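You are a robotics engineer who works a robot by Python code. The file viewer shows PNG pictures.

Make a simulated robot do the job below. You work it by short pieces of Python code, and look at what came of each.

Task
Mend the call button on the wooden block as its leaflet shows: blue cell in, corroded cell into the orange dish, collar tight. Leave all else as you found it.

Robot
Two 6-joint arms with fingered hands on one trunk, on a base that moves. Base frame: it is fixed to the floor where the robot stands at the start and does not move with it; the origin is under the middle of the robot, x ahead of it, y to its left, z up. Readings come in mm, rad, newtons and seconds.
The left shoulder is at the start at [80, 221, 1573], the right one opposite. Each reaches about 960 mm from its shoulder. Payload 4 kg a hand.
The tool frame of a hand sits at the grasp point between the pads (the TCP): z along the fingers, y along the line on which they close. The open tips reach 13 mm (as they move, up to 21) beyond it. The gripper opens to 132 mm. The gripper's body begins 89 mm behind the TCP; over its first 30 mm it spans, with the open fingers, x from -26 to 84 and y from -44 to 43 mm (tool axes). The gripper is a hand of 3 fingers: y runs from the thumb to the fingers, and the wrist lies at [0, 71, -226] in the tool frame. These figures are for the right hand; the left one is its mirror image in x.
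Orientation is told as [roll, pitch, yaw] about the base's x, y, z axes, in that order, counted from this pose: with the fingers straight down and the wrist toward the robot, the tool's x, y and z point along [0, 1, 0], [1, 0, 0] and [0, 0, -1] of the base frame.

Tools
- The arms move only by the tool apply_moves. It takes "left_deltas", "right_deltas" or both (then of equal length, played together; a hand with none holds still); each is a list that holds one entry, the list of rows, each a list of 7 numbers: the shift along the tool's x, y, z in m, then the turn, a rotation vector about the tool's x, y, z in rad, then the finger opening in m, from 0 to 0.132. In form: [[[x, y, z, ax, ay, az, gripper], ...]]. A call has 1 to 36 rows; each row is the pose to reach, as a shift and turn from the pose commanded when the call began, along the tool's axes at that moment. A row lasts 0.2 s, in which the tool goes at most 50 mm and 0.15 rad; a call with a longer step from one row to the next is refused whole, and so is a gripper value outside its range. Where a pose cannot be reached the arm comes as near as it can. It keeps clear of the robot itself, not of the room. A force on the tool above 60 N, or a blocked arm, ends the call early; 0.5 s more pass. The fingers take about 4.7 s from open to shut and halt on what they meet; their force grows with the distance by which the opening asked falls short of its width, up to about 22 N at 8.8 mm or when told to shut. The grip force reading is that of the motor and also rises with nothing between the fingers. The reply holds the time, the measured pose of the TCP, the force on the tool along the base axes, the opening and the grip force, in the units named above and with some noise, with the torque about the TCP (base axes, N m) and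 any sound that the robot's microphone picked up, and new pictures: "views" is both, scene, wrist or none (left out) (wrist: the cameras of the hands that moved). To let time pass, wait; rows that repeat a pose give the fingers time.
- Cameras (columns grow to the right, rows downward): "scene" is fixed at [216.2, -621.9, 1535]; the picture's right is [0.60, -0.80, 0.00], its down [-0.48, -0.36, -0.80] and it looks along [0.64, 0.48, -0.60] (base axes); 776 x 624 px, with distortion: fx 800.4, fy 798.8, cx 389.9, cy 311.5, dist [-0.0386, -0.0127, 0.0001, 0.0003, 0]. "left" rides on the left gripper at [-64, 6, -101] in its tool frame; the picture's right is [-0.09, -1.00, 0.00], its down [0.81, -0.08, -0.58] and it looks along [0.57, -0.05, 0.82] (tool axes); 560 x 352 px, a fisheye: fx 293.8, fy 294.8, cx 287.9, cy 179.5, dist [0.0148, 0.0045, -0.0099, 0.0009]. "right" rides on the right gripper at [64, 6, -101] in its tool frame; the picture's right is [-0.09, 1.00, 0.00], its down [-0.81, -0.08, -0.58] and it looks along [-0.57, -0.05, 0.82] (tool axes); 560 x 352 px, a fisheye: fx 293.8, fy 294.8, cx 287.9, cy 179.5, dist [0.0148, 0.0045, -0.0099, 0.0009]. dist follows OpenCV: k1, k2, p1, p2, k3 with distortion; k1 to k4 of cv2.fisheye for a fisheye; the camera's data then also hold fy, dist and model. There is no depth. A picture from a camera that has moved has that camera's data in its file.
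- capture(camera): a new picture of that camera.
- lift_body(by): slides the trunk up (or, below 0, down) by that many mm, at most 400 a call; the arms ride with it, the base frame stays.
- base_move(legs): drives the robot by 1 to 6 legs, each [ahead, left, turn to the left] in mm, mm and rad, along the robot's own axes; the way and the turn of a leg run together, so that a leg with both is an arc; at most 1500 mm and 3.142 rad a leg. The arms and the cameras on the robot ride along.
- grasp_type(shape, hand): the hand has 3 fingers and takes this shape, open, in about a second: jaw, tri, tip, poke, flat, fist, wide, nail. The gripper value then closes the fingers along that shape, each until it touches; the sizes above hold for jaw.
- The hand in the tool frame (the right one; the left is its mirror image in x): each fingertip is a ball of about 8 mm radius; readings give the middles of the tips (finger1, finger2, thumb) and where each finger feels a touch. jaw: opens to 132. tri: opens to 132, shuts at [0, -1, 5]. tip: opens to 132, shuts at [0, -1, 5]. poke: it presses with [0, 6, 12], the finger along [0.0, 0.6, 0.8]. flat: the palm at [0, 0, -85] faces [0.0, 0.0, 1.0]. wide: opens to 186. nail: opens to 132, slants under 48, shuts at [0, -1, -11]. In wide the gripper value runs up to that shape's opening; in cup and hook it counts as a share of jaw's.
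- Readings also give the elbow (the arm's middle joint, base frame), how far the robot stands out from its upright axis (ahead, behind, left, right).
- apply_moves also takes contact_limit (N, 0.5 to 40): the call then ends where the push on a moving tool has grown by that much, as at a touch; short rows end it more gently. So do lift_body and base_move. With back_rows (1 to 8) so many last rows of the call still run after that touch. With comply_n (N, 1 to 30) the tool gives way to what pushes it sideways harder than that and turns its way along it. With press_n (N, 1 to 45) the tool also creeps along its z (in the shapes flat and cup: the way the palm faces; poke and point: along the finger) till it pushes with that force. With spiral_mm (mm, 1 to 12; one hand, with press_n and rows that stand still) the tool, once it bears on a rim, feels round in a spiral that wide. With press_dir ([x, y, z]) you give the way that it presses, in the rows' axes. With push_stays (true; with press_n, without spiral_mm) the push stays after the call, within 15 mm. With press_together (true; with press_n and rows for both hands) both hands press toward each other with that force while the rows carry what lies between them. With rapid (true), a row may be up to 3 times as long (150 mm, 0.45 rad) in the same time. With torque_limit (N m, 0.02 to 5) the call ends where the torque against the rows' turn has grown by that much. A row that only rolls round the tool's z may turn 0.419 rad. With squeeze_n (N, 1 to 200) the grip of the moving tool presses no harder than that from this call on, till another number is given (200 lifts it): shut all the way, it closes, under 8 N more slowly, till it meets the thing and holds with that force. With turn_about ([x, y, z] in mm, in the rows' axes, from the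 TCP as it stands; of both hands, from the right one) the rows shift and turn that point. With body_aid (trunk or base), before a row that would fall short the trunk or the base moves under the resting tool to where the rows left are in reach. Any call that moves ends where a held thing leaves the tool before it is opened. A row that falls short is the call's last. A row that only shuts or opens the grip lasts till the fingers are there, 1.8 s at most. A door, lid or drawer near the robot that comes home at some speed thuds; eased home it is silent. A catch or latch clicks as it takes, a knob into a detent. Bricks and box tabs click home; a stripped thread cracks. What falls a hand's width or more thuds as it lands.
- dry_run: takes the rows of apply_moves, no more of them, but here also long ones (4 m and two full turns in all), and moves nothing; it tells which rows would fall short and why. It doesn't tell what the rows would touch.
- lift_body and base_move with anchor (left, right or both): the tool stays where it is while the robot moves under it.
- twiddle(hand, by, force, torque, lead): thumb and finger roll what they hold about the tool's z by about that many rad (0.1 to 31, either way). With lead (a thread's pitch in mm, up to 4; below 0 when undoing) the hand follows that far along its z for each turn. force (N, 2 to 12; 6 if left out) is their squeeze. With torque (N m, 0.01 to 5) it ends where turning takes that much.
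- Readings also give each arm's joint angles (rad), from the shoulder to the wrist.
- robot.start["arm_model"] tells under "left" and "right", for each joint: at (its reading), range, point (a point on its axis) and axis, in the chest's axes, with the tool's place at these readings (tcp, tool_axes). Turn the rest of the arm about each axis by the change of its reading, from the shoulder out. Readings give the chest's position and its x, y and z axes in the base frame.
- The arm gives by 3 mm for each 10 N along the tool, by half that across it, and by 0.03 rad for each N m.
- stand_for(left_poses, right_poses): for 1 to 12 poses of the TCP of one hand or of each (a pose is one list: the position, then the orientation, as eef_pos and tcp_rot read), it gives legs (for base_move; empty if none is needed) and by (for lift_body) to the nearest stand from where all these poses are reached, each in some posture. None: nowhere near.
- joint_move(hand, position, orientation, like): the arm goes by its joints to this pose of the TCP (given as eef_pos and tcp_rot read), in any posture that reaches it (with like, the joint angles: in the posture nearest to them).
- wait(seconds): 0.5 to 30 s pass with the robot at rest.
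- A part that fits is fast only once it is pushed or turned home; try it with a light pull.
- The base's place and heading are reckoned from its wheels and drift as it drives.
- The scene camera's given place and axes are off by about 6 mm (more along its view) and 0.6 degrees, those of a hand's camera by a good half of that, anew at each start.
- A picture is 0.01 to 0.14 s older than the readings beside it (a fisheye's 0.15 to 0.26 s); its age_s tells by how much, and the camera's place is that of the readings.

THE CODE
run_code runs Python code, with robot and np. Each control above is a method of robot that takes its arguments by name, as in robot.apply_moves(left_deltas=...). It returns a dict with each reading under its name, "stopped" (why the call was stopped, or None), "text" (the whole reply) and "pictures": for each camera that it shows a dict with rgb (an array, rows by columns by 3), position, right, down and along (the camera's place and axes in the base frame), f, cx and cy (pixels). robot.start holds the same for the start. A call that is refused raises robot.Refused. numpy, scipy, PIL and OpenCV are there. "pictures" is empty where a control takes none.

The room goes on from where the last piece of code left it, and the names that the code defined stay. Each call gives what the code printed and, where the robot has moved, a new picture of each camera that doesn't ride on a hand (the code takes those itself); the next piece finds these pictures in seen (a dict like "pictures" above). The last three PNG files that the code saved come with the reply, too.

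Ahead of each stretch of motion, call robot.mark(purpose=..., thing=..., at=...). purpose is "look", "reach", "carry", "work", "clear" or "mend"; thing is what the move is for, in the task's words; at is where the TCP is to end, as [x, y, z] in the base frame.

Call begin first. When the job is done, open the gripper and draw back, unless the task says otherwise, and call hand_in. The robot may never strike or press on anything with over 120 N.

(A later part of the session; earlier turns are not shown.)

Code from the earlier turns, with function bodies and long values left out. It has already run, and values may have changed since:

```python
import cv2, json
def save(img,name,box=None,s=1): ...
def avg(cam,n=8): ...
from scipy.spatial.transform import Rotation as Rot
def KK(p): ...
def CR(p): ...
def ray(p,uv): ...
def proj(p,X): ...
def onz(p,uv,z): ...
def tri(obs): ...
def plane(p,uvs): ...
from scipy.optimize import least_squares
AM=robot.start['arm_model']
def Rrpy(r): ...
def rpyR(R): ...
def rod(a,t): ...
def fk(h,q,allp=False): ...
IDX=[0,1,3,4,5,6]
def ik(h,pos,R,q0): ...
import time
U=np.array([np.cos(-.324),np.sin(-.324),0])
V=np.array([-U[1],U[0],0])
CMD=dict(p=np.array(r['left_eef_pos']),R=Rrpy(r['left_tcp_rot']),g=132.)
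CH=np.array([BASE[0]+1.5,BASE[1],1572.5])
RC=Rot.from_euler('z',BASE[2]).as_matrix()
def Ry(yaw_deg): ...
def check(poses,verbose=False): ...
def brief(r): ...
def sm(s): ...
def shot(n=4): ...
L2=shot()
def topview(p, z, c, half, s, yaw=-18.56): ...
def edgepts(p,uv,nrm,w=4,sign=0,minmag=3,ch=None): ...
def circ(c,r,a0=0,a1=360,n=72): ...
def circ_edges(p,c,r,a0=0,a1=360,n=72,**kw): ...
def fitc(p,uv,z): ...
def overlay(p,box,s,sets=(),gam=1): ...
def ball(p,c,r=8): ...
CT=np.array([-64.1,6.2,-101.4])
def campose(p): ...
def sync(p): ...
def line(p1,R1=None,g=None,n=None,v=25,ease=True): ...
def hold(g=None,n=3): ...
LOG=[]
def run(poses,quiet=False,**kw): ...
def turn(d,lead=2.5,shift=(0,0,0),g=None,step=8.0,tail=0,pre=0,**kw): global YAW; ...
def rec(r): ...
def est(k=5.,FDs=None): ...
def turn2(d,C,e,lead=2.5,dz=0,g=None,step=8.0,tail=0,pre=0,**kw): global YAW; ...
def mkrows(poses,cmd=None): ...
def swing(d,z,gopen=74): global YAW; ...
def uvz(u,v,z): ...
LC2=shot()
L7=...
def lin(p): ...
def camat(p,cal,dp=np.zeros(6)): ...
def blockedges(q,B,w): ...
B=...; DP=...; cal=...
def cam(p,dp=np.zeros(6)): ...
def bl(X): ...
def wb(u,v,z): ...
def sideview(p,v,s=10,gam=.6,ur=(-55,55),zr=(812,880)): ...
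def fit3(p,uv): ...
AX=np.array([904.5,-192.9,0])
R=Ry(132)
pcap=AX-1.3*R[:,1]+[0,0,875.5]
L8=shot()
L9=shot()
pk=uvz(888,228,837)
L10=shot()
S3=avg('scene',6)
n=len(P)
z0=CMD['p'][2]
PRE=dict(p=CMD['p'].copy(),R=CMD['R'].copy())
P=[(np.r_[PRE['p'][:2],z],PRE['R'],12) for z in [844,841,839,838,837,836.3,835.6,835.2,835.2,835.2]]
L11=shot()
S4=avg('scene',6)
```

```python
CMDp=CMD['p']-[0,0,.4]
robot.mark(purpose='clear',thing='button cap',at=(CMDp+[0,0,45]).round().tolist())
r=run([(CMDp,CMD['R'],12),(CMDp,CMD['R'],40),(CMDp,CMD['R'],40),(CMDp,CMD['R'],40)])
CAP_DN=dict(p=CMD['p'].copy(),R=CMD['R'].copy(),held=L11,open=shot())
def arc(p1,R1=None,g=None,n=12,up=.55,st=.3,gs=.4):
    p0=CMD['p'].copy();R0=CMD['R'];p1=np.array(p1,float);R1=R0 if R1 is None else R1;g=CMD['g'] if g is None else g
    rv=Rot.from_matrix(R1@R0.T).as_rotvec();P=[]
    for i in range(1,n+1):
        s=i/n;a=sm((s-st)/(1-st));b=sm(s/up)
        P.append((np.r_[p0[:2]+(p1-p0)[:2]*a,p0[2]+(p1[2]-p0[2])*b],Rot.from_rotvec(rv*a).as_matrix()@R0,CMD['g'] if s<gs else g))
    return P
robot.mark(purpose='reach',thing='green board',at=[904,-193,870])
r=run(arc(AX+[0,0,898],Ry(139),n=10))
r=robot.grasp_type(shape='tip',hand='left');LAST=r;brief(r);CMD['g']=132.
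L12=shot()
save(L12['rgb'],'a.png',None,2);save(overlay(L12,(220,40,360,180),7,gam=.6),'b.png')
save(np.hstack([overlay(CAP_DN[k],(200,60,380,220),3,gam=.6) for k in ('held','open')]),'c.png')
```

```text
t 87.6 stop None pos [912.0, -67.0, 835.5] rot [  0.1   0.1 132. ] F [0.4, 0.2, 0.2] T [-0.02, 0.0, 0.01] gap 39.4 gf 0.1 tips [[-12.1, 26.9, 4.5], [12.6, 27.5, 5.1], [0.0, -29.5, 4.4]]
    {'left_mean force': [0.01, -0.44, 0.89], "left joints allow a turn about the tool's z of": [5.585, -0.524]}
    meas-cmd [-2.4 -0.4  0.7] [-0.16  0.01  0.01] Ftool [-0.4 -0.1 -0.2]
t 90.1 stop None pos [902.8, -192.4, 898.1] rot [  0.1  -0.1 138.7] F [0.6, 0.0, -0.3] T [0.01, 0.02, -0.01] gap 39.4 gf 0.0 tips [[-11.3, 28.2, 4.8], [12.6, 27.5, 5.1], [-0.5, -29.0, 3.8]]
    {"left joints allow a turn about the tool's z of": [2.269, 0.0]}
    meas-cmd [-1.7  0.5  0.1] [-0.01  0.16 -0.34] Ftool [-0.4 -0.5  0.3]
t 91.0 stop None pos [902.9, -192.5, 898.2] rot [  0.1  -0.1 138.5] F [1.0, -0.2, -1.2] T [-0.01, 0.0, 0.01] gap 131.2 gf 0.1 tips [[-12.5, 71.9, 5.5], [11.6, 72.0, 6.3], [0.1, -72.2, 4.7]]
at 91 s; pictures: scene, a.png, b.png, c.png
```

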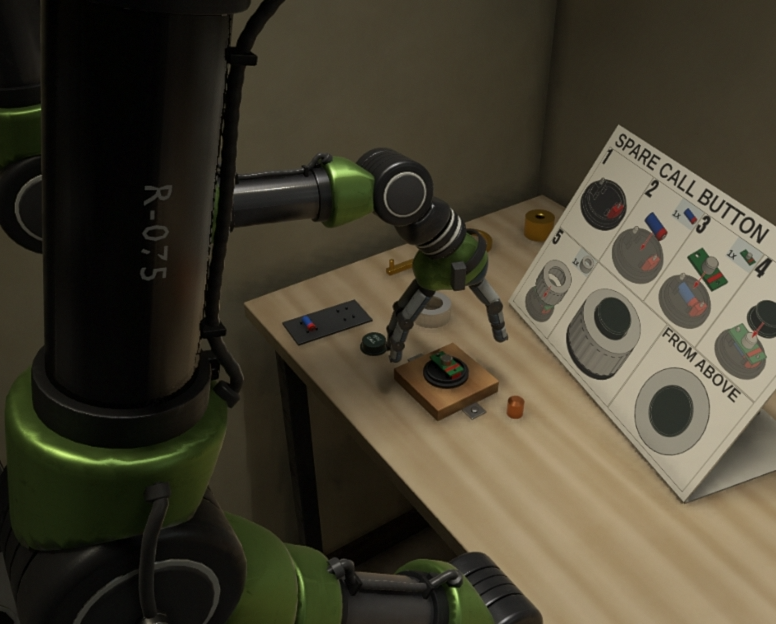

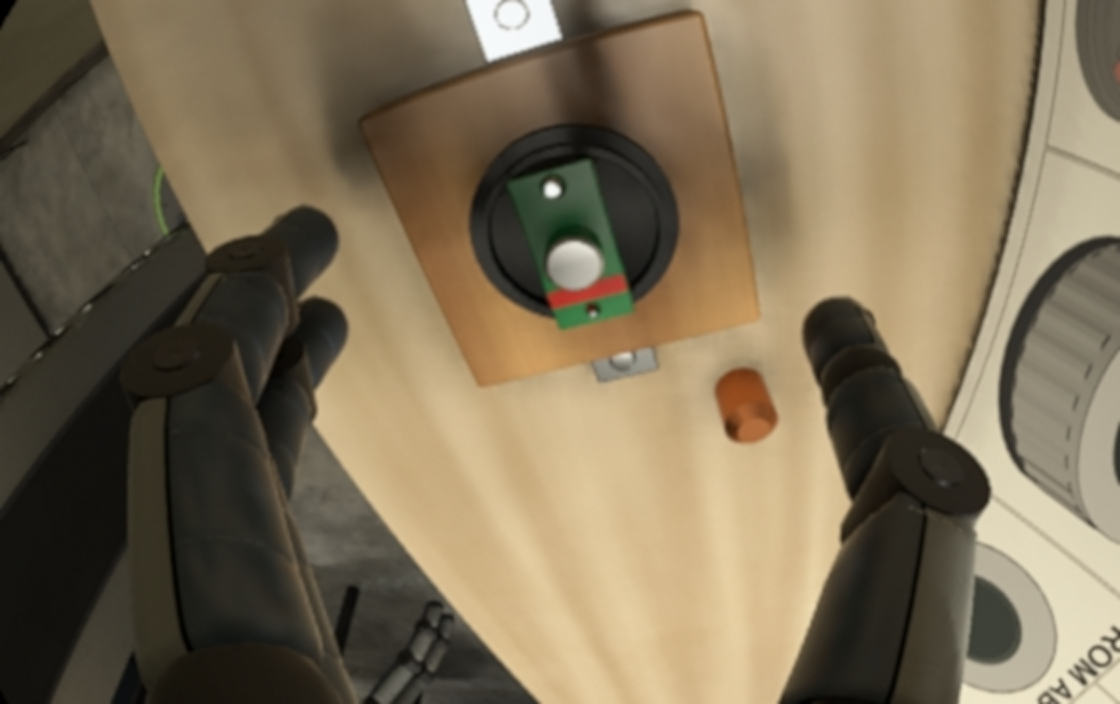

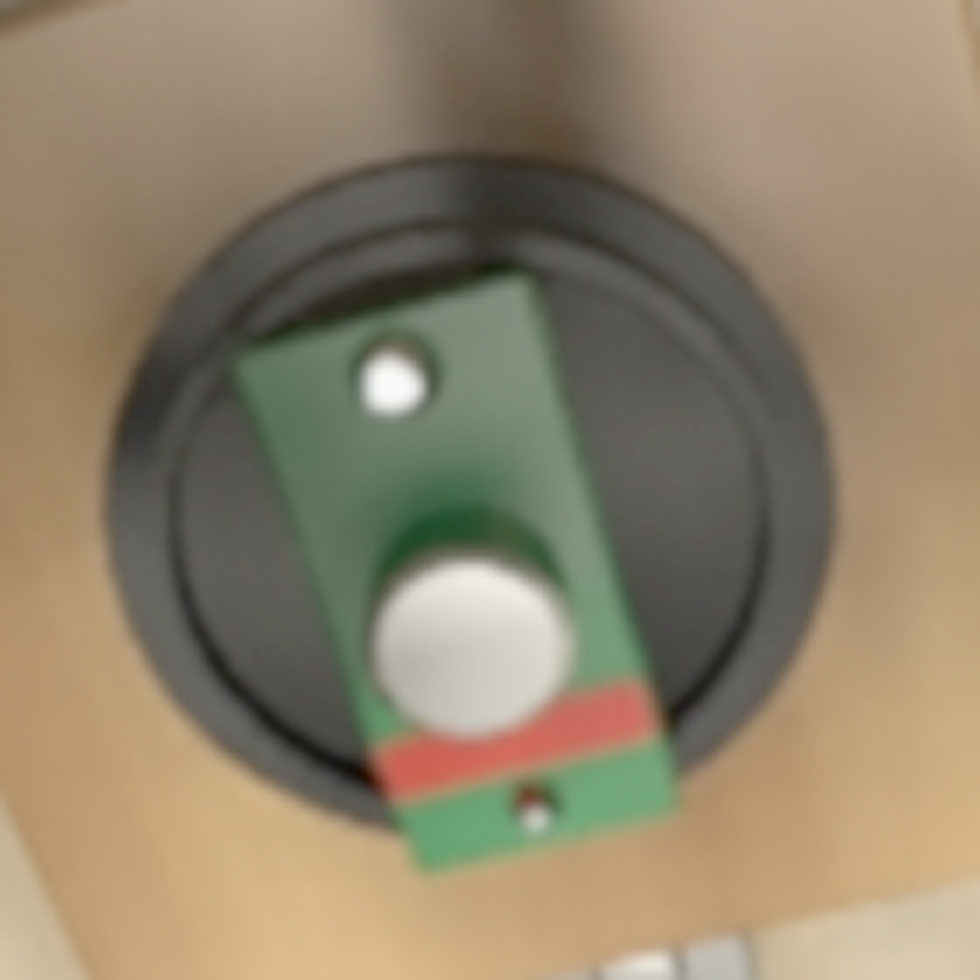

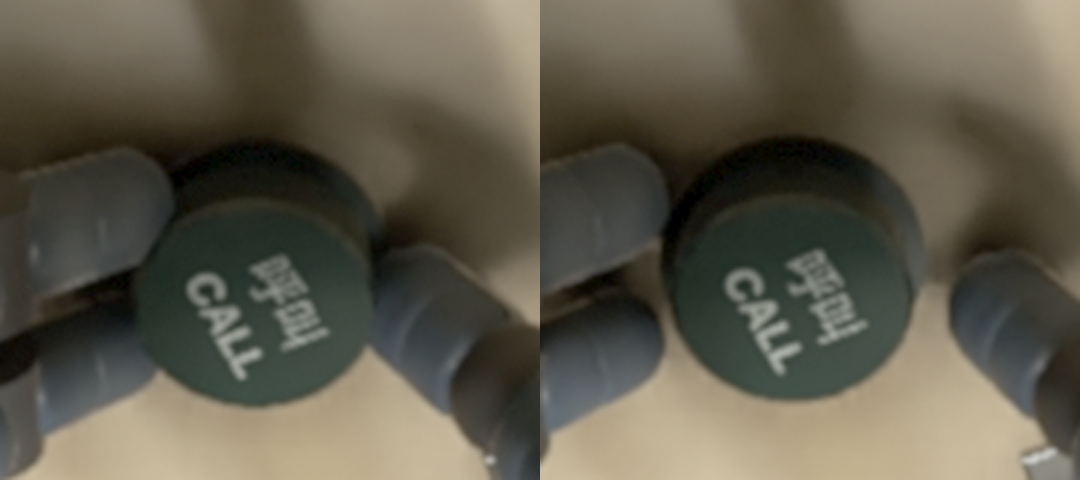

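```python
def localize(p,camf=None,w=(6,3),sig=(1.,.004),show=True):
    camf=camf or cam;d=np.zeros(6)
    for ww in w:
        o=blockedges(camf(p,d),B,ww);dc=ray(p,o[:,1:])@CR(p)
        def f(d):
            q=camf(p,d);D=dc@np.stack([q['right'],q['down'],q['along']]);X=q['position']+D*((B[2]-q['position'][2])/D[:,2])[:,None]
            a=B[3]+o[:,0]*np.pi/2;e=((X[:,0]-B[0])*np.cos(a)+(X[:,1]-B[1])*np.sin(a)-B[4])/.4
            return np.r_[np.sign(e)*np.sqrt(np.log1p(e*e)),d[:3]/sig[0],d[3:5]/(sig[1]/2),d[5]/(sig[1]*2)]
        d=least_squares(f,d,x_scale='jac').x
    if show: print('loc',len(o),np.bincount(o[:,0].astype(int)),d[:3],np.degrees(d[3:]))
    p['d']=d;return camf(p,d)
q12=localize(L12);q8=localize(L8);q10=localize(L10);q7=localize(L7);q2=cam(LC2,DP[-2]);q11=cam(L11)
def px(pts,box,s): return (np.array(pts,float)+.5)/s-.5+box[:2]
b=np.array([220,40])
for z in [853,855,857,859]:
    X=bl(onz(q12,px([(235,358),(532,272),(682,812),(422,878),(397,376),(535,803)],b,7),z));print(z,X[:,:2].round(1).tolist(),X[:4].mean(0))
for z in [864,866,868,870]:
    x,_=fitc(q12,px([(370,645),(470,555),(573,645),(470,738)],b,7),z);print(z,bl([x[0],x[1],z]),x[2])
save(overlay(L11,(30,0,130,90),9,gam=.6),'a.png')
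print(bl(onz(q11,[(64.5,6),(86,63)],828)), np.linalg.norm(np.diff(onz(q11,[(64.5,6),(86,63)],828),axis=0)))
cb=onz(q11,(75,34),828);print(cb)
save(np.hstack([topview(q11,828,cb,30,9,-19.16),topview(q2,828,cb,30,9,-19.16),topview(cam(L2),828,cb,30,9,-19.16)]),'b.png')
```

```text
loc 85 [31  0 29 25] [ 0.541  0.009 -0.044] [-0.015 -0.031 -0.234]
loc 57 [32  0  9 16] [-0.122  0.109  2.577] [-0.008  0.019  0.151]
loc 48 [28  0 14  6] [-0.375 -0.225 -1.676] [-0.005 -0.005  0.151]
loc 64 [29  0 19 16] [ 0.104  0.355 -0.815] [ 0.014 -0.032  0.157]
853 [[-11.5, 21.6], [11.4, 21.5], [10.9, -26.0], [-11.8, -26.0], [-0.4, 16.6], [-0.7, -21.7]] [ -0.257  -2.22  853.   ]
855 [[-11.1, 22.1], [11.5, 22.1], [11.0, -24.8], [-11.4, -24.8], [-0.1, 17.2], [-0.4, -20.6]] [  0.017  -1.357 855.   ]
857 [[-10.6, 22.7], [11.7, 22.6], [11.1, -23.6], [-11.0, -23.7], [0.1, 17.8], [-0.1, -19.4]] [  0.291  -0.494 857.   ]
859 [[-10.2, 23.2], [11.8, 23.1], [11.2, -22.4], [-10.5, -22.5], [0.4, 18.4], [0.2, -18.3]] [  0.565   0.37  859.   ]
864 [ -0.016  -1.584 864.   ] 7.449894674363137
866 [  0.277  -0.661 866.   ] 7.340577175905129
868 [  0.569   0.263 868.   ] 7.231259677445643
870 [  0.862   1.187 870.   ] 7.121942178984685
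[[-87.233 228.104 828.   ]
 [-91.907 200.382 828.   ]] 28.113112570000094
[890.512  38.34  828.   ]
at 91 s; pictures: a.png, b.png
```

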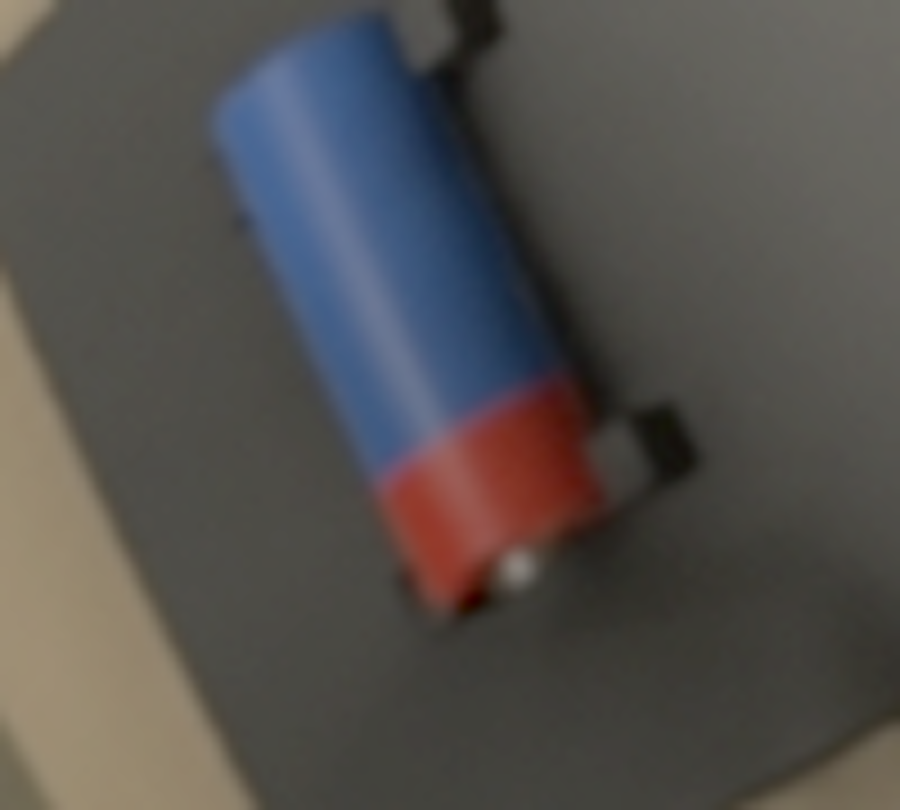

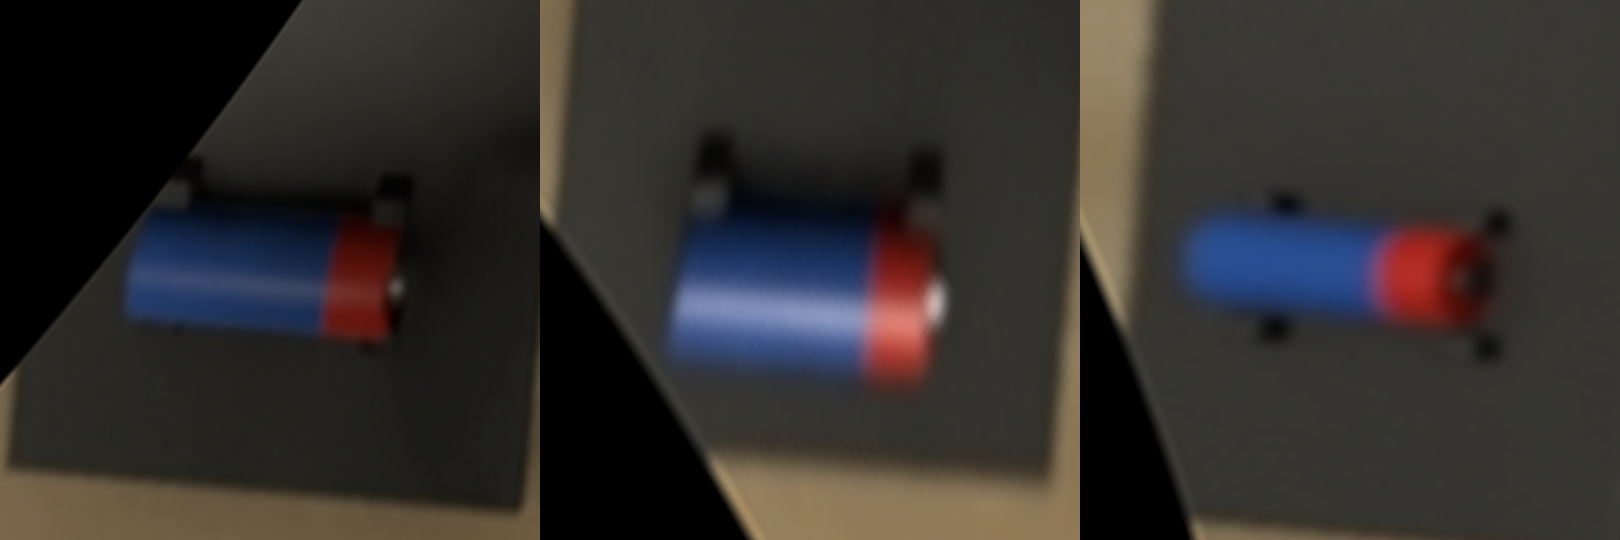

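```python
rp=np.mean([x[0]['right_eef_pos'] for x in LOG],0);rr=np.mean([x[0]['right_tcp_rot'] for x in LOG],0)
RM=dict(p=rp,R=Rrpy(rr),g=132.);print(rp,rr,LAST['trunk travel left (down, up)'])
def checkh(h,poses,verbose=False):
    q=np.array(LAST[h+'_joint angles']);rg=np.array(AM[h]['range']);worst=0;mm=9;dq=0
    chz=CH+[0,0,15-LAST['trunk travel left (down, up)'][1]]
    for p,R,g in poses:
        q2,e=ik(h,RC.T@(np.array(p)-chz),RC.T@R,q);dq=max(dq,abs(q2-q).max());q=q2
        m=np.minimum(q-rg[:,0],rg[:,1]-q)[IDX].min();worst=max(worst,e);mm=min(mm,m)
        if verbose: print(np.round([p@U,p@V,p[2]]),q,round(e,4))
    print(h,'ik worst',round(worst,4),'margin',round(mm,3),'maxstep',round(dq,3),'qend',q)
    return worst
from scipy.interpolate import PchipInterpolator
def spline(ss,pts,rpys,gs,n):
    f=PchipInterpolator(ss,np.c_[np.array(pts,float),np.radians(rpys),gs]);out=[]
    for i in range(1,n+1):
        x=f(i/n);out.append((x[:3],Rrpy(x[3:6]),float(np.clip(x[6],0,132))))
    return out
YB=np.degrees(B[3])
n=30
PR=spline([0,.3,.55,1],[RM['p'],uvz(665,-270,850),uvz(770,-215,925),np.array([902.5,-193,897])],[np.degrees(rr),[0,-18,36],[0,-6,85],[0,0,180+YB]],[132,80,40,40],n)
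wl=wb(-80,205,882)
PL=spline([0,.35,.8,1],[CMD['p'],wb(-45,120,915),wl,wl],[[0,0,139],[0,0,68],[0,-16,YB-4],[0,-16,YB-4]],[132,80,30,30],n)
checkh('right',PR,True);checkh('left',PL)
print(robot.dry_run(left_deltas=[mkrows(PL)],right_deltas=[mkrows(PR,RM)])['text'])
```

```text
[ 488.058 -432.45   734.808] [ 0.002  0.004 -0.313] [-825.0, 15.0]
[ 604. -261.  749.] [ 0.092 -0.449  0.     1.358 -0.112 -1.538 -0.152] 0.0
[ 610. -266.  763.] [ 0.117 -0.5    0.     1.447 -0.171 -1.505 -0.258] 0.0
[ 616. -269.  776.] [ 0.153 -0.54   0.     1.523 -0.225 -1.469 -0.379] 0.0
[ 623. -272.  789.] [ 0.195 -0.57   0.     1.588 -0.269 -1.433 -0.509] 0.0
[ 631. -274.  802.] [ 0.233 -0.591  0.     1.645 -0.303 -1.403 -0.642] 0.0
[ 639. -274.  815.] [ 0.259 -0.604  0.     1.694 -0.325 -1.381 -0.768] 0.0
[ 648. -274.  827.] [ 0.268 -0.61   0.     1.739 -0.34  -1.369 -0.884] 0.0
[ 656. -272.  839.] [ 0.258 -0.611  0.     1.779 -0.35  -1.369 -0.985] 0.0
[ 665. -270.  850.] [ 0.229 -0.607  0.     1.815 -0.36  -1.378 -1.071] 0.0
[ 675. -266.  862.] [ 0.172 -0.598  0.     1.85  -0.374 -1.406 -1.134] 0.0
[ 687. -261.  875.] [ 0.086 -0.58   0.     1.883 -0.397 -1.452 -1.176] 0.0
[ 701. -254.  888.] [-0.01  -0.554  0.     1.911 -0.429 -1.506 -1.213] 0.0
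[ 716. -246.  901.] [-0.104 -0.522  0.     1.93  -0.467 -1.554 -1.255] 0.0
[ 732. -238.  912.] [-0.187 -0.486  0.     1.94  -0.508 -1.59  -1.305] 0.0
[ 747. -229.  920.] [-0.256 -0.45   0.     1.938 -0.547 -1.605 -1.363] 0.0
[ 763. -220.  924.] [-0.308 -0.415  0.     1.926 -0.579 -1.597 -1.426] 0.0
[ 777. -210.  925.] [-0.343 -0.383  0.     1.904 -0.598 -1.568 -1.491] 0.0
[ 791. -198.  925.] [-0.381 -0.351  0.     1.88  -0.612 -1.536 -1.55 ] 0.0
[ 804. -184.  925.] [-0.422 -0.319  0.     1.854 -0.623 -1.504 -1.604] 0.0
[ 816. -167.  925.] [-0.466 -0.286  0.     1.825 -0.633 -1.473 -1.654] 0.0
[ 828. -148.  924.] [-0.512 -0.25   0.     1.792 -0.639 -1.44  -1.701] 0.0
[ 839. -127.  923.] [-0.557 -0.212  0.     1.756 -0.644 -1.406 -1.745] 0.0
[ 850. -104.  922.] [-0.601 -0.171  0.     1.713 -0.646 -1.37  -1.787] 0.0
[861. -78. 920.] [-0.644 -0.126  0.     1.664 -0.647 -1.332 -1.828] 0.0
[871. -52. 918.] [-0.685 -0.077  0.     1.607 -0.645 -1.29  -1.868] 0.0
[880. -23. 915.] [-0.723 -0.023  0.     1.541 -0.642 -1.244 -1.906] 0.0
[890.   7. 912.] [-0.758  0.036  0.     1.464 -0.637 -1.192 -1.942] 0.0
[899.  38. 908.] [-0.791  0.102  0.     1.372 -0.631 -1.135 -1.977] 0.0
[908.  71. 903.] [-0.82   0.176  0.     1.263 -0.626 -1.07  -2.008] 0.0
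[917. 104. 897.] [-0.846  0.261  0.     1.13  -0.623 -0.995 -2.033] 0.0
right ik worst 0.0 margin 0.402 maxstep 0.133 qend [-0.846  0.261  0.     1.13  -0.623 -0.995 -2.033]
left ik worst 0.0325 margin 0.0 maxstep 0.229 qend [ 0.342 -0.117  0.     1.569 -0.178 -1.834 -0.446]
left hand would fall short: row 16, 17 (row 16: joint 5 at its end (1 is at the shoulder); short by 9.0 mm and 0.157 rad; another posture of the arm reaches the last pose; with body_aid the robot looks for a place from which the rows are in reach)
left fingertips at the last pose, as now bent (base frame): [[955.0, -12.0, 896.0], [965.0, 9.0, 896.0], [831.0, 54.0, 857.0]]
right fingertips at the last pose, as now bent (base frame): [[829.0, -179.0, 893.0], [836.0, -156.0, 893.0], [973.0, -216.0, 894.0]]
at 91 s; pictures: scene
```

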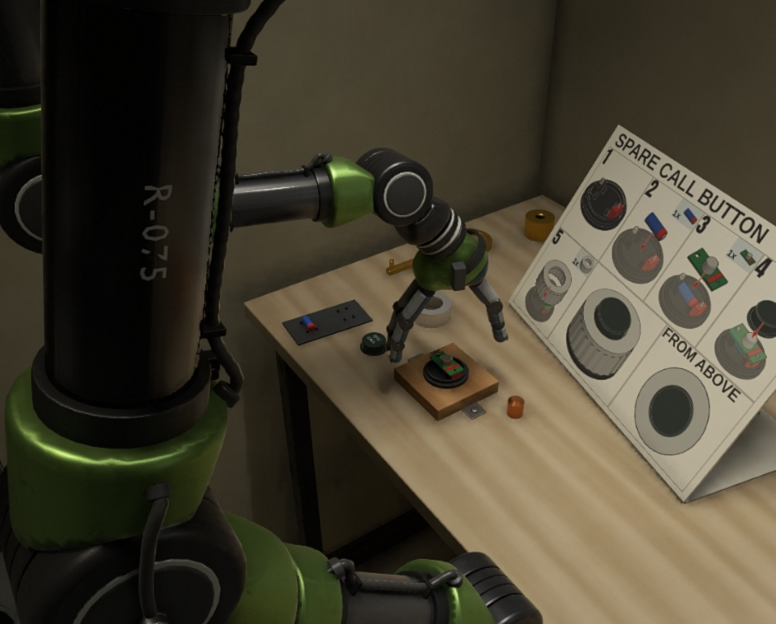

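```python
PL=spline([0,.35,.55,.8,1],[CMD['p'],wb(-45,120,900),wb(-68,175,890),wl,wl],[[0,0,139],[0,-3,68],[0,-15,27],[0,-16,YB-4],[0,-16,YB-4]],[132,70,40,30,30],n)
def briefr(r,tgt=None):
    print('R t',r['t'],'stop',r['stopped'],'pos',r['right_eef_pos'],'rot',np.degrees(r['right_tcp_rot']).round(1),'F',r['right_wrist_force'],'T',r['right_ft_torque'],'gap',r['right_finger_gap'],'gf',r['right_finger_force'],'tips',r['right_fingertips'],'trunk',r['trunk travel left (down, up)'])
    ex={k:v for k,v in r.items() if k not in robot.start and not k.startswith('left')}
    if ex: print('   ',ex)
    if tgt: print('    meas-cmd',(np.array(r['right_eef_pos'])-tgt[0]).round(1),np.degrees(Rot.from_matrix(Rrpy(r['right_tcp_rot'])@tgt[1].T).as_rotvec()).round(2))
def run2(PL=None,PR=None,**kw):
    global LAST
    a={}
    if PL: a['left_deltas']=[mkrows(PL)]
    if PR: a['right_deltas']=[mkrows(PR,RM)]
    r=robot.apply_moves(**a,**kw);LAST=r
    for h,c,P in (('left',CMD,PL),('right',RM,PR)):
        if P:
            c.update(p=np.array(P[-1][0],float),R=P[-1][1],g=P[-1][2])
            if r['stopped'] or 'press_n' in kw: c.update(p=np.array(r[h+'_eef_pos'])+([2.2,0,0] if h=='left' else 0),R=Rrpy(r[h+'_tcp_rot']))
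    if PL: brief(r);print('    meas-cmd',(np.array(r['left_eef_pos'])-PL[-1][0]).round(1),np.degrees(Rot.from_matrix(Rrpy(r['left_tcp_rot'])@PL[-1][1].T).as_rotvec()).round(2),r['trunk travel left (down, up)'])
    if PR: briefr(r,PR[-1])
    return r
def shot(h='left',n=4,settle=0.6):
    time.sleep(settle);c=CMD if h=='left' else RM
    q=avg(h,n);q['tcp']=np.array(LAST[h+'_eef_pos']);q['R']=Rrpy(LAST[h+'_tcp_rot'])
    q['cp']=c['p'].copy();q['cR']=c['R'].copy();q['tips']=np.array(LAST[h+'_fingertips']);q['h']=h;lin(q)
    return q
dr=robot.dry_run(left_deltas=[mkrows(PL)],right_deltas=[mkrows(PR,RM)])['text'];print(dr)
if 'every row' in dr:
    robot.mark(purpose='reach',thing='green board (right hand); left hand waits over the blue cell',at=[903,-193,861])
    r=run2(PL[:14],PR[:14]);R2=shot('right');L13=shot(settle=0)
    if not r['stopped']:
        r=run2(PL[14:],PR[14:]);R3=shot('right');L14=shot(settle=0)
        save(R3['rgb'],'b.png',None,2);save(L14['rgb'],'c.png',None,2)
    save(R2['rgb'],'a.png',None,2)
```

```text
every row is in reach
left fingertips at the last pose, as now bent (base frame): [[955.0, -12.0, 896.0], [965.0, 9.0, 896.0], [831.0, 54.0, 857.0]]
right fingertips at the last pose, as now bent (base frame): [[829.0, -179.0, 893.0], [836.0, -156.0, 893.0], [973.0, -216.0, 894.0]]
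t 94.4 stop None pos [897.5, -27.6, 895.3] rot [ -0.2 -10.4  43.8] F [0.1, 0.8, 0.1] T [0.01, -0.02, 0.03] gap 49.9 gf 0.0 tips [[-11.8, 32.8, 5.5], [11.5, 33.0, 4.9], [0.3, -34.4, 4.0]]
    {"left joints allow a turn about the tool's z of": [0.524, -1.92]}
    meas-cmd [-1.6 -0.9  0.4] [-0.28 -0.04 -0.25] [-825.0, 15.0]
R t 94.4 stop None pos [619.1, -457.3, 912.0] rot [-0.1 -9.8 68.9] F [0.6, -0.4, 0.2] T [0.0, 0.0, 0.01] gap 46.5 gf 0.1 tips [[11.9, 30.9, 4.6], [-12.1, 31.5, 5.1], [0.5, -30.9, 4.2]] trunk [-825.0, 15.0]
    {"right joints allow a turn about the tool's z of": [0.698, -1.222]}
    meas-cmd [1.3 1.1 0.2] [-0.14 -0.01 -0.1 ]
Traceback (most recent call last):
  File "code34", line 31, in <module>
    r=run2(PL[14:],PR[14:]);R3=shot('right');L14=shot(settle=0)
  File "code34", line 13, in run2
    r=robot.apply_moves(**a,**kw);LAST=r
Refused: row 5 steps farther than a row can; nothing moved
at 94 s; pictures: scene
```

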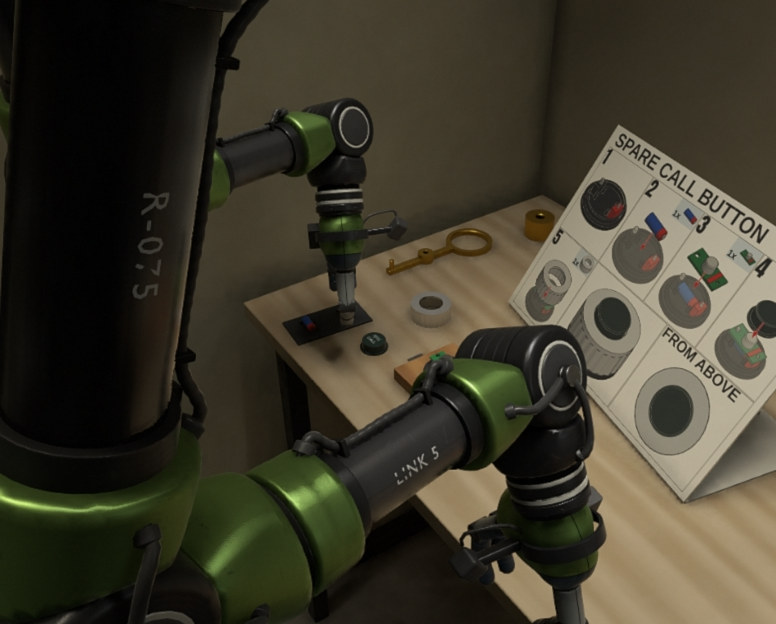

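```python
def steps(P,c):
    q=[(c['p'],c['R'])]+[(p,R) for p,R,g in P]
    return max(np.linalg.norm(b[0]-a[0]) for a,b in zip(q,q[1:])),max(Rot.from_matrix(b[1]@a[1].T).magnitude() for a,b in zip(q,q[1:]))
PL2=spline([0,.3,.75,1],[CMD['p'],wb(-72,185,887),wl,wl],[np.degrees(rpyR(CMD['R'])),[0,-16,14],[0,-16,YB-4],[0,-16,YB-4]],[CMD['g'],36,30,30],16)
print(steps(PL2,CMD),steps(PR[14:],RM))
if checkh('left',PL2)<0.003:
    r=run2(PL2,PR[14:]);R3=shot('right');L14=shot(settle=0)
    save(R2['rgb'],'a.png',None,2);save(R3['rgb'],'b.png',None,2);save(L14['rgb'],'c.png',None,2)
```

```text
(np.float64(8.175956736689008), 0.1192231782998565) (np.float64(35.28802604141), 0.11942646347606947)
left ik worst 0.0 margin 0.126 maxstep 0.136 qend [ 0.342 -0.117  0.     1.569 -0.178 -1.834 -0.446]
t 99.0 stop None pos [895.4, 27.7, 880.2] rot [ -0.3 -16.1 -23.2] F [0.2, 0.3, -0.3] T [0.03, 0.0, -0.04] gap 30.5 gf 0.1 tips [[-11.8, 23.4, 5.5], [11.8, 23.5, 4.6], [0.7, -24.5, 4.3]]
    {"left joints allow a turn about the tool's z of": [2.269, -3.491]}
    meas-cmd [-0.9  1.1 -1.8] [-0.29  0.02 -0.13] [-825.0, 15.0]
R t 99.0 stop None pos [903.0, -192.7, 898.0] rot [  0.2   0.1 160.7] F [-0.3, 0.6, 0.0] T [0.0, -0.02, -0.02] gap 40.2 gf 0.0 tips [[11.3, 28.2, 5.0], [-11.6, 27.4, 5.0], [0.4, -28.0, 3.5]] trunk [-825.0, 15.0]
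    {"right joints allow a turn about the tool's z of": [1.571, -0.524]}
    meas-cmd [0.5 0.3 1. ] [-0.18  0.   -0.13]
at 99 s; pictures: scene, a.png, b.png, c.png
```

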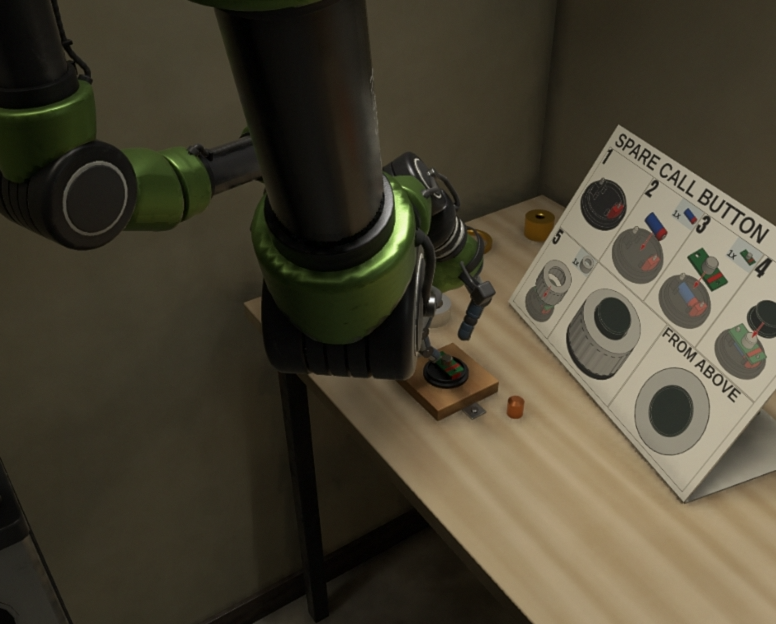

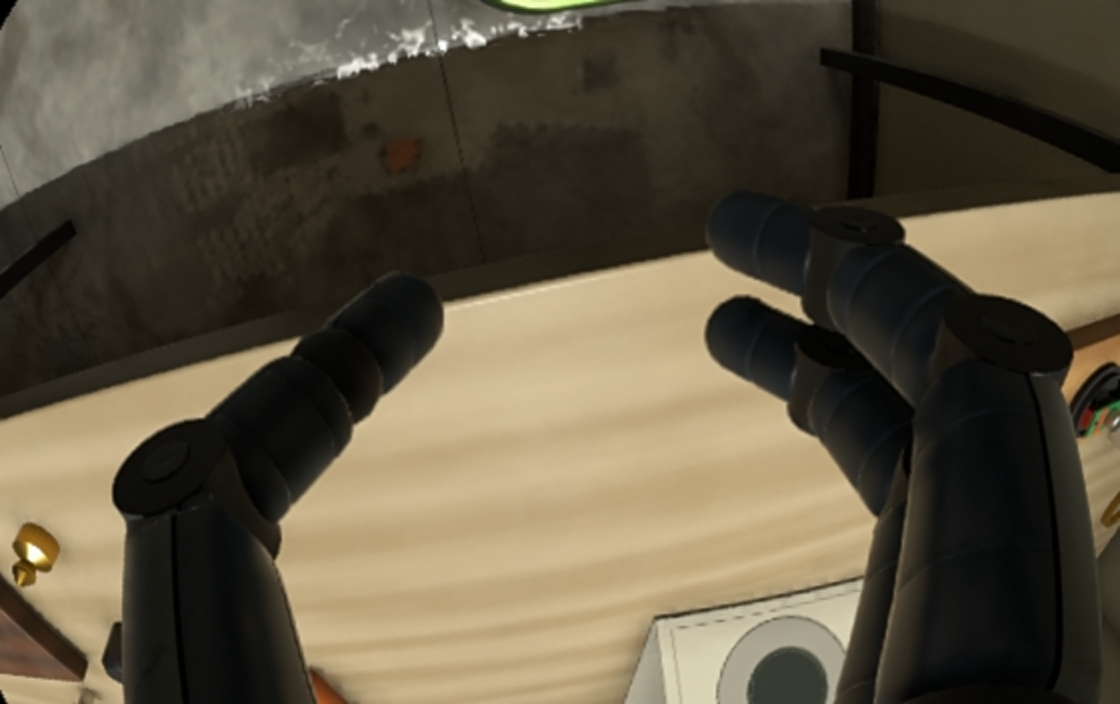

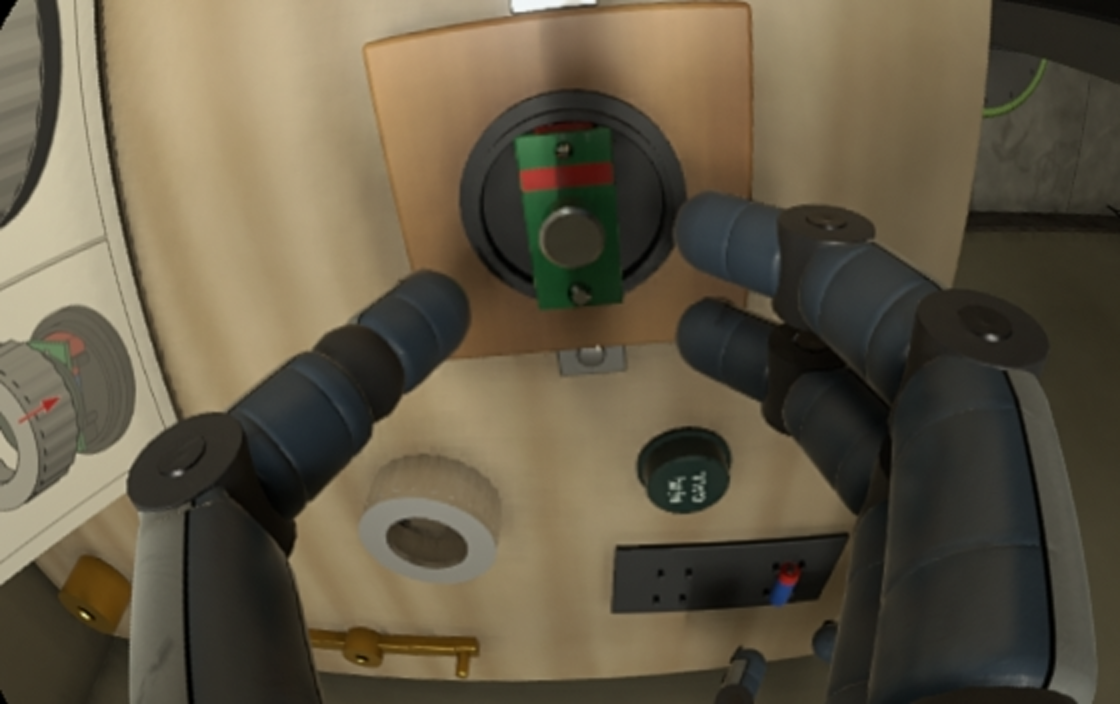

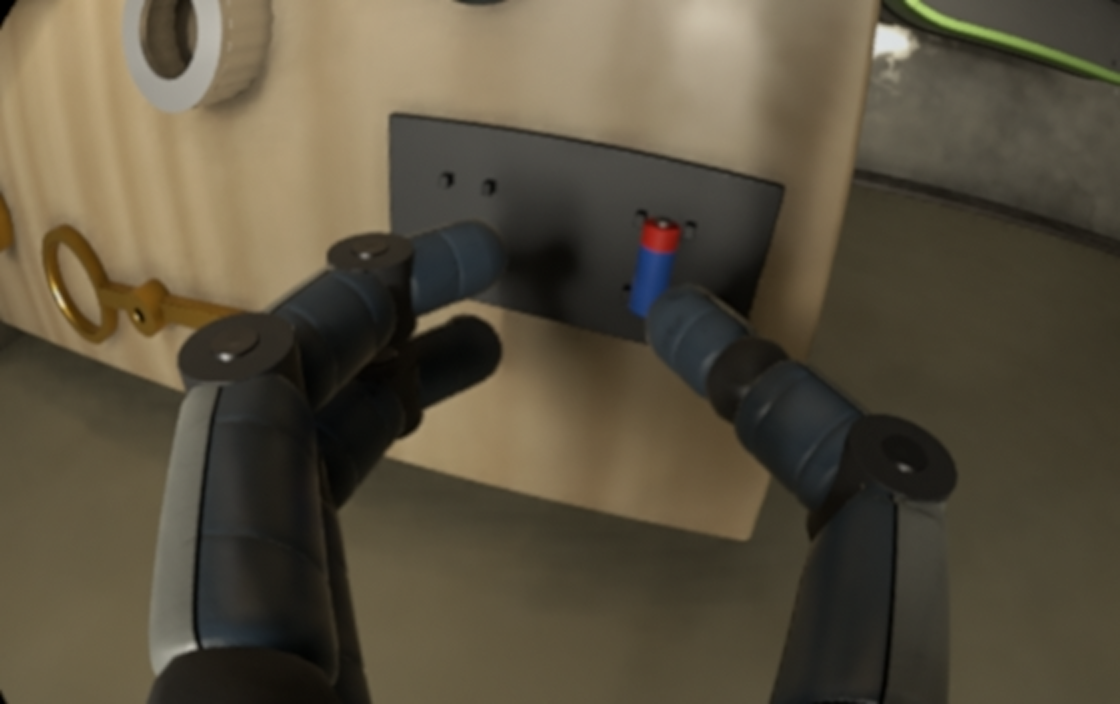

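```python
RS=[R2,R3]
CTr=np.mean([p['R'].T@(p['position']-p['tcp']) for p in RS],0);CRtr=Rot.from_matrix([p['R'].T@CR(p) for p in RS]).mean().as_matrix();print(CTr,CRtr.T)
CTr=CT*[-1,1,1];calr=np.zeros(6)
def camr(p,dp=np.zeros(6)):
    R=Rot.from_rotvec(dp[3:]).as_matrix()@p['cR'];t=p['cp']+dp[:3]
    Rc=R@Rot.from_rotvec(calr[3:6]).as_matrix()@CRtr
    return dict(p,position=t+R@(CTr+calr[:3]),right=Rc[:,0],down=Rc[:,1],along=Rc[:,2])
def toolcam(p):
    f=camr if p.get('h')=='right' else cam
    return f(dict(p,cp=np.zeros(3),cR=np.eye(3),F=np.zeros(3)))
def toolview(p,z,hx=28,hy=42,s=8,gam=.6,tips=True):
    q=toolcam(p);sg=1 if p.get('h')=='right' else -1
    x=-((np.arange(2*hx*s)+.5)/s-hx)*sg;y=(np.arange(2*hy*s)+.5)/s-hy
    X=np.stack(np.broadcast_arrays(x[:,None],y[None,:],z),-1).astype(float)
    uv=proj(q,X.reshape(-1,3)).reshape(len(x),len(y),2).astype(np.float32)
    im=cv2.remap((255*(p['rgb']/255.)**gam).astype(np.uint8),uv[...,0],uv[...,1],cv2.INTER_CUBIC)
    if tips:
        for t in p['tips']: cv2.circle(im,(int((t[1]+hy)*s),int((hx-sg*t[0])*s)),8*s,(255,0,0),1)
    cv2.line(im,(hy*s,0),(hy*s,2*hx*s),(255,255,0),1);cv2.line(im,(0,hx*s),(2*hy*s,hx*s),(255,255,0),1)
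    return im
qr3=localize(R3,camr,w=(10,5,3),sig=(4,.012))
for z in [855,857,859]:
    X=bl(onz(qr3,[(257.3,68.5),(305,63.5),(311,151),(269.5,154.3)],z));print(z,X[:,:2].round(1).tolist(),X[:4].mean(0))
save(np.hstack([toolview(L8,4.8),toolview(R3,4.8)]),'a.png')
print(onz(camr(R2),[(156,333),(174,351),(18,272),(55,328),(43,335),(0,287)],821)@np.c_[U,V])
save(overlay(R3,(220,35,360,175),7,gam=.6),'b.png')
```

```text
[  64.84     6.207 -101.133] [[-0.093  0.996 -0.002]
 [-0.814 -0.077 -0.575]
 [-0.573 -0.052  0.818]]
loc 58 [22 17 19] [ 5.481  9.041 -6.658] [-0.02  -0.158 -0.247]
855 [[11.0, -22.8], [-11.4, -22.9], [-11.2, 24.3], [11.2, 24.2]] [ -0.08    0.716 855.   ]
857 [[10.8, -23.2], [-11.3, -23.4], [-11.1, 23.2], [10.9, 23.1]] [ -0.176  -0.087 857.   ]
859 [[10.5, -23.7], [-11.2, -23.8], [-11.0, 22.0], [10.7, 21.9]] [ -0.271  -0.89  859.   ]
[[1005.977 -443.616]
 [1068.723 -445.215]
 [ 852.131 -573.267]
 [ 980.53  -618.138]
 [1004.379 -672.602]
 [ 877.177 -647.958]]
at 99 s; pictures: a.png, b.png
```

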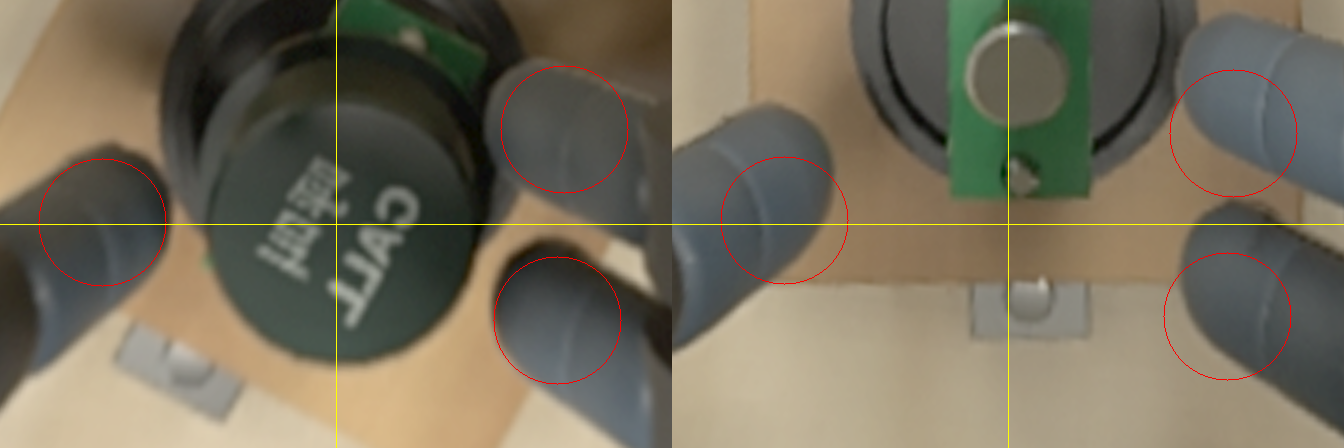

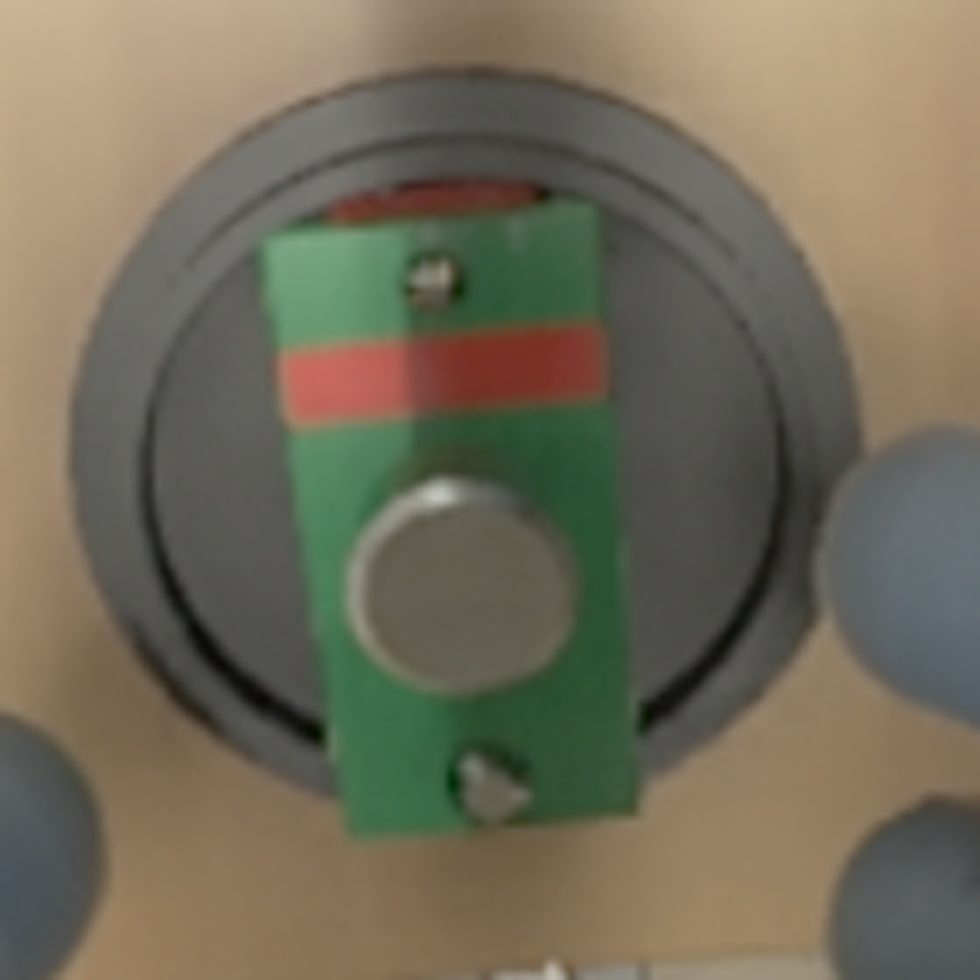

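```python
calr[:3]=[-8.4,-0.7,7.0]
qr3=localize(R3,camr,sig=(2,.006))
def resync(c,p):
    d=p['d'];c['p']=c['p']+d[:3];c['R']=Rot.from_rotvec([0,0,d[5]]).as_matrix()@c['R']
resync(RM,R3)
RBd=Ry(180+YB)
def liner(p1,R1=None,g=None,n=None,v=25,ease=True):
    sv=dict(CMD);CMD.update(RM)
    try: return line(p1,R1,g,n,v,ease)
    finally: CMD.update(sv)
P=liner(wb(0,0,861.5)+0.4*RBd[:,1],RBd,g=32,n=7)
r=run2(None,P+[P[-1]],contact_limit=3)
R4=shot('right');qr4=localize(R4,camr)
def boardpts(z=857,c=(0,0),a=0):
    t=np.linspace(-1,1,12);return np.array([wb(u,v,z) for u,v in [(11*x,23*s) for x in t for s in (1,-1)]+[(11*s,23*x) for x in t for s in (1,-1)]])
save(overlay(R4,(200,45,380,205),6,[proj(qr4,boardpts())],gam=.6),'a.png')
save(toolview(R4,4.5,hx=32),'b.png')
```

```text
loc 58 [22 17 19] [2.152 1.382 0.313] [-0.017 -0.055 -0.217]
R t 101.4 stop stopped in row 8 (right hand): the force on the tool changed by as much as was asked; the commanded pose now lies on the row's line, as far along as the tool got pos [902.4, -193.8, 866.3] rot [  0.1  -0.2 161.2] F [-0.8, -0.4, 2.0] T [-0.01, -0.01, 0.03] gap 31.8 gf 0.1 tips [[12.3, 24.0, 4.9], [-11.8, 24.3, 4.9], [0.3, -25.0, 3.3]] trunk [-825.0, 15.0]
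    {'right_touch': [None, [-10.4, 23.0, 13.9], None], "right joints allow a turn about the tool's z of": [1.047, -0.698], 'stopped in row 8 (right hand)': "the force on the tool changed by as much as was asked; the commanded pose now lies on the row's line, as far along as the tool got"}
    meas-cmd [-1.8 -0.6  4.8] [-0.03  0.25  0.39]
loc 58 [21 24 13] [ 2.319  0.186 -1.655] [ 0.03  -0.03  -0.141]
at 101 s; pictures: scene, a.png, b.png
```

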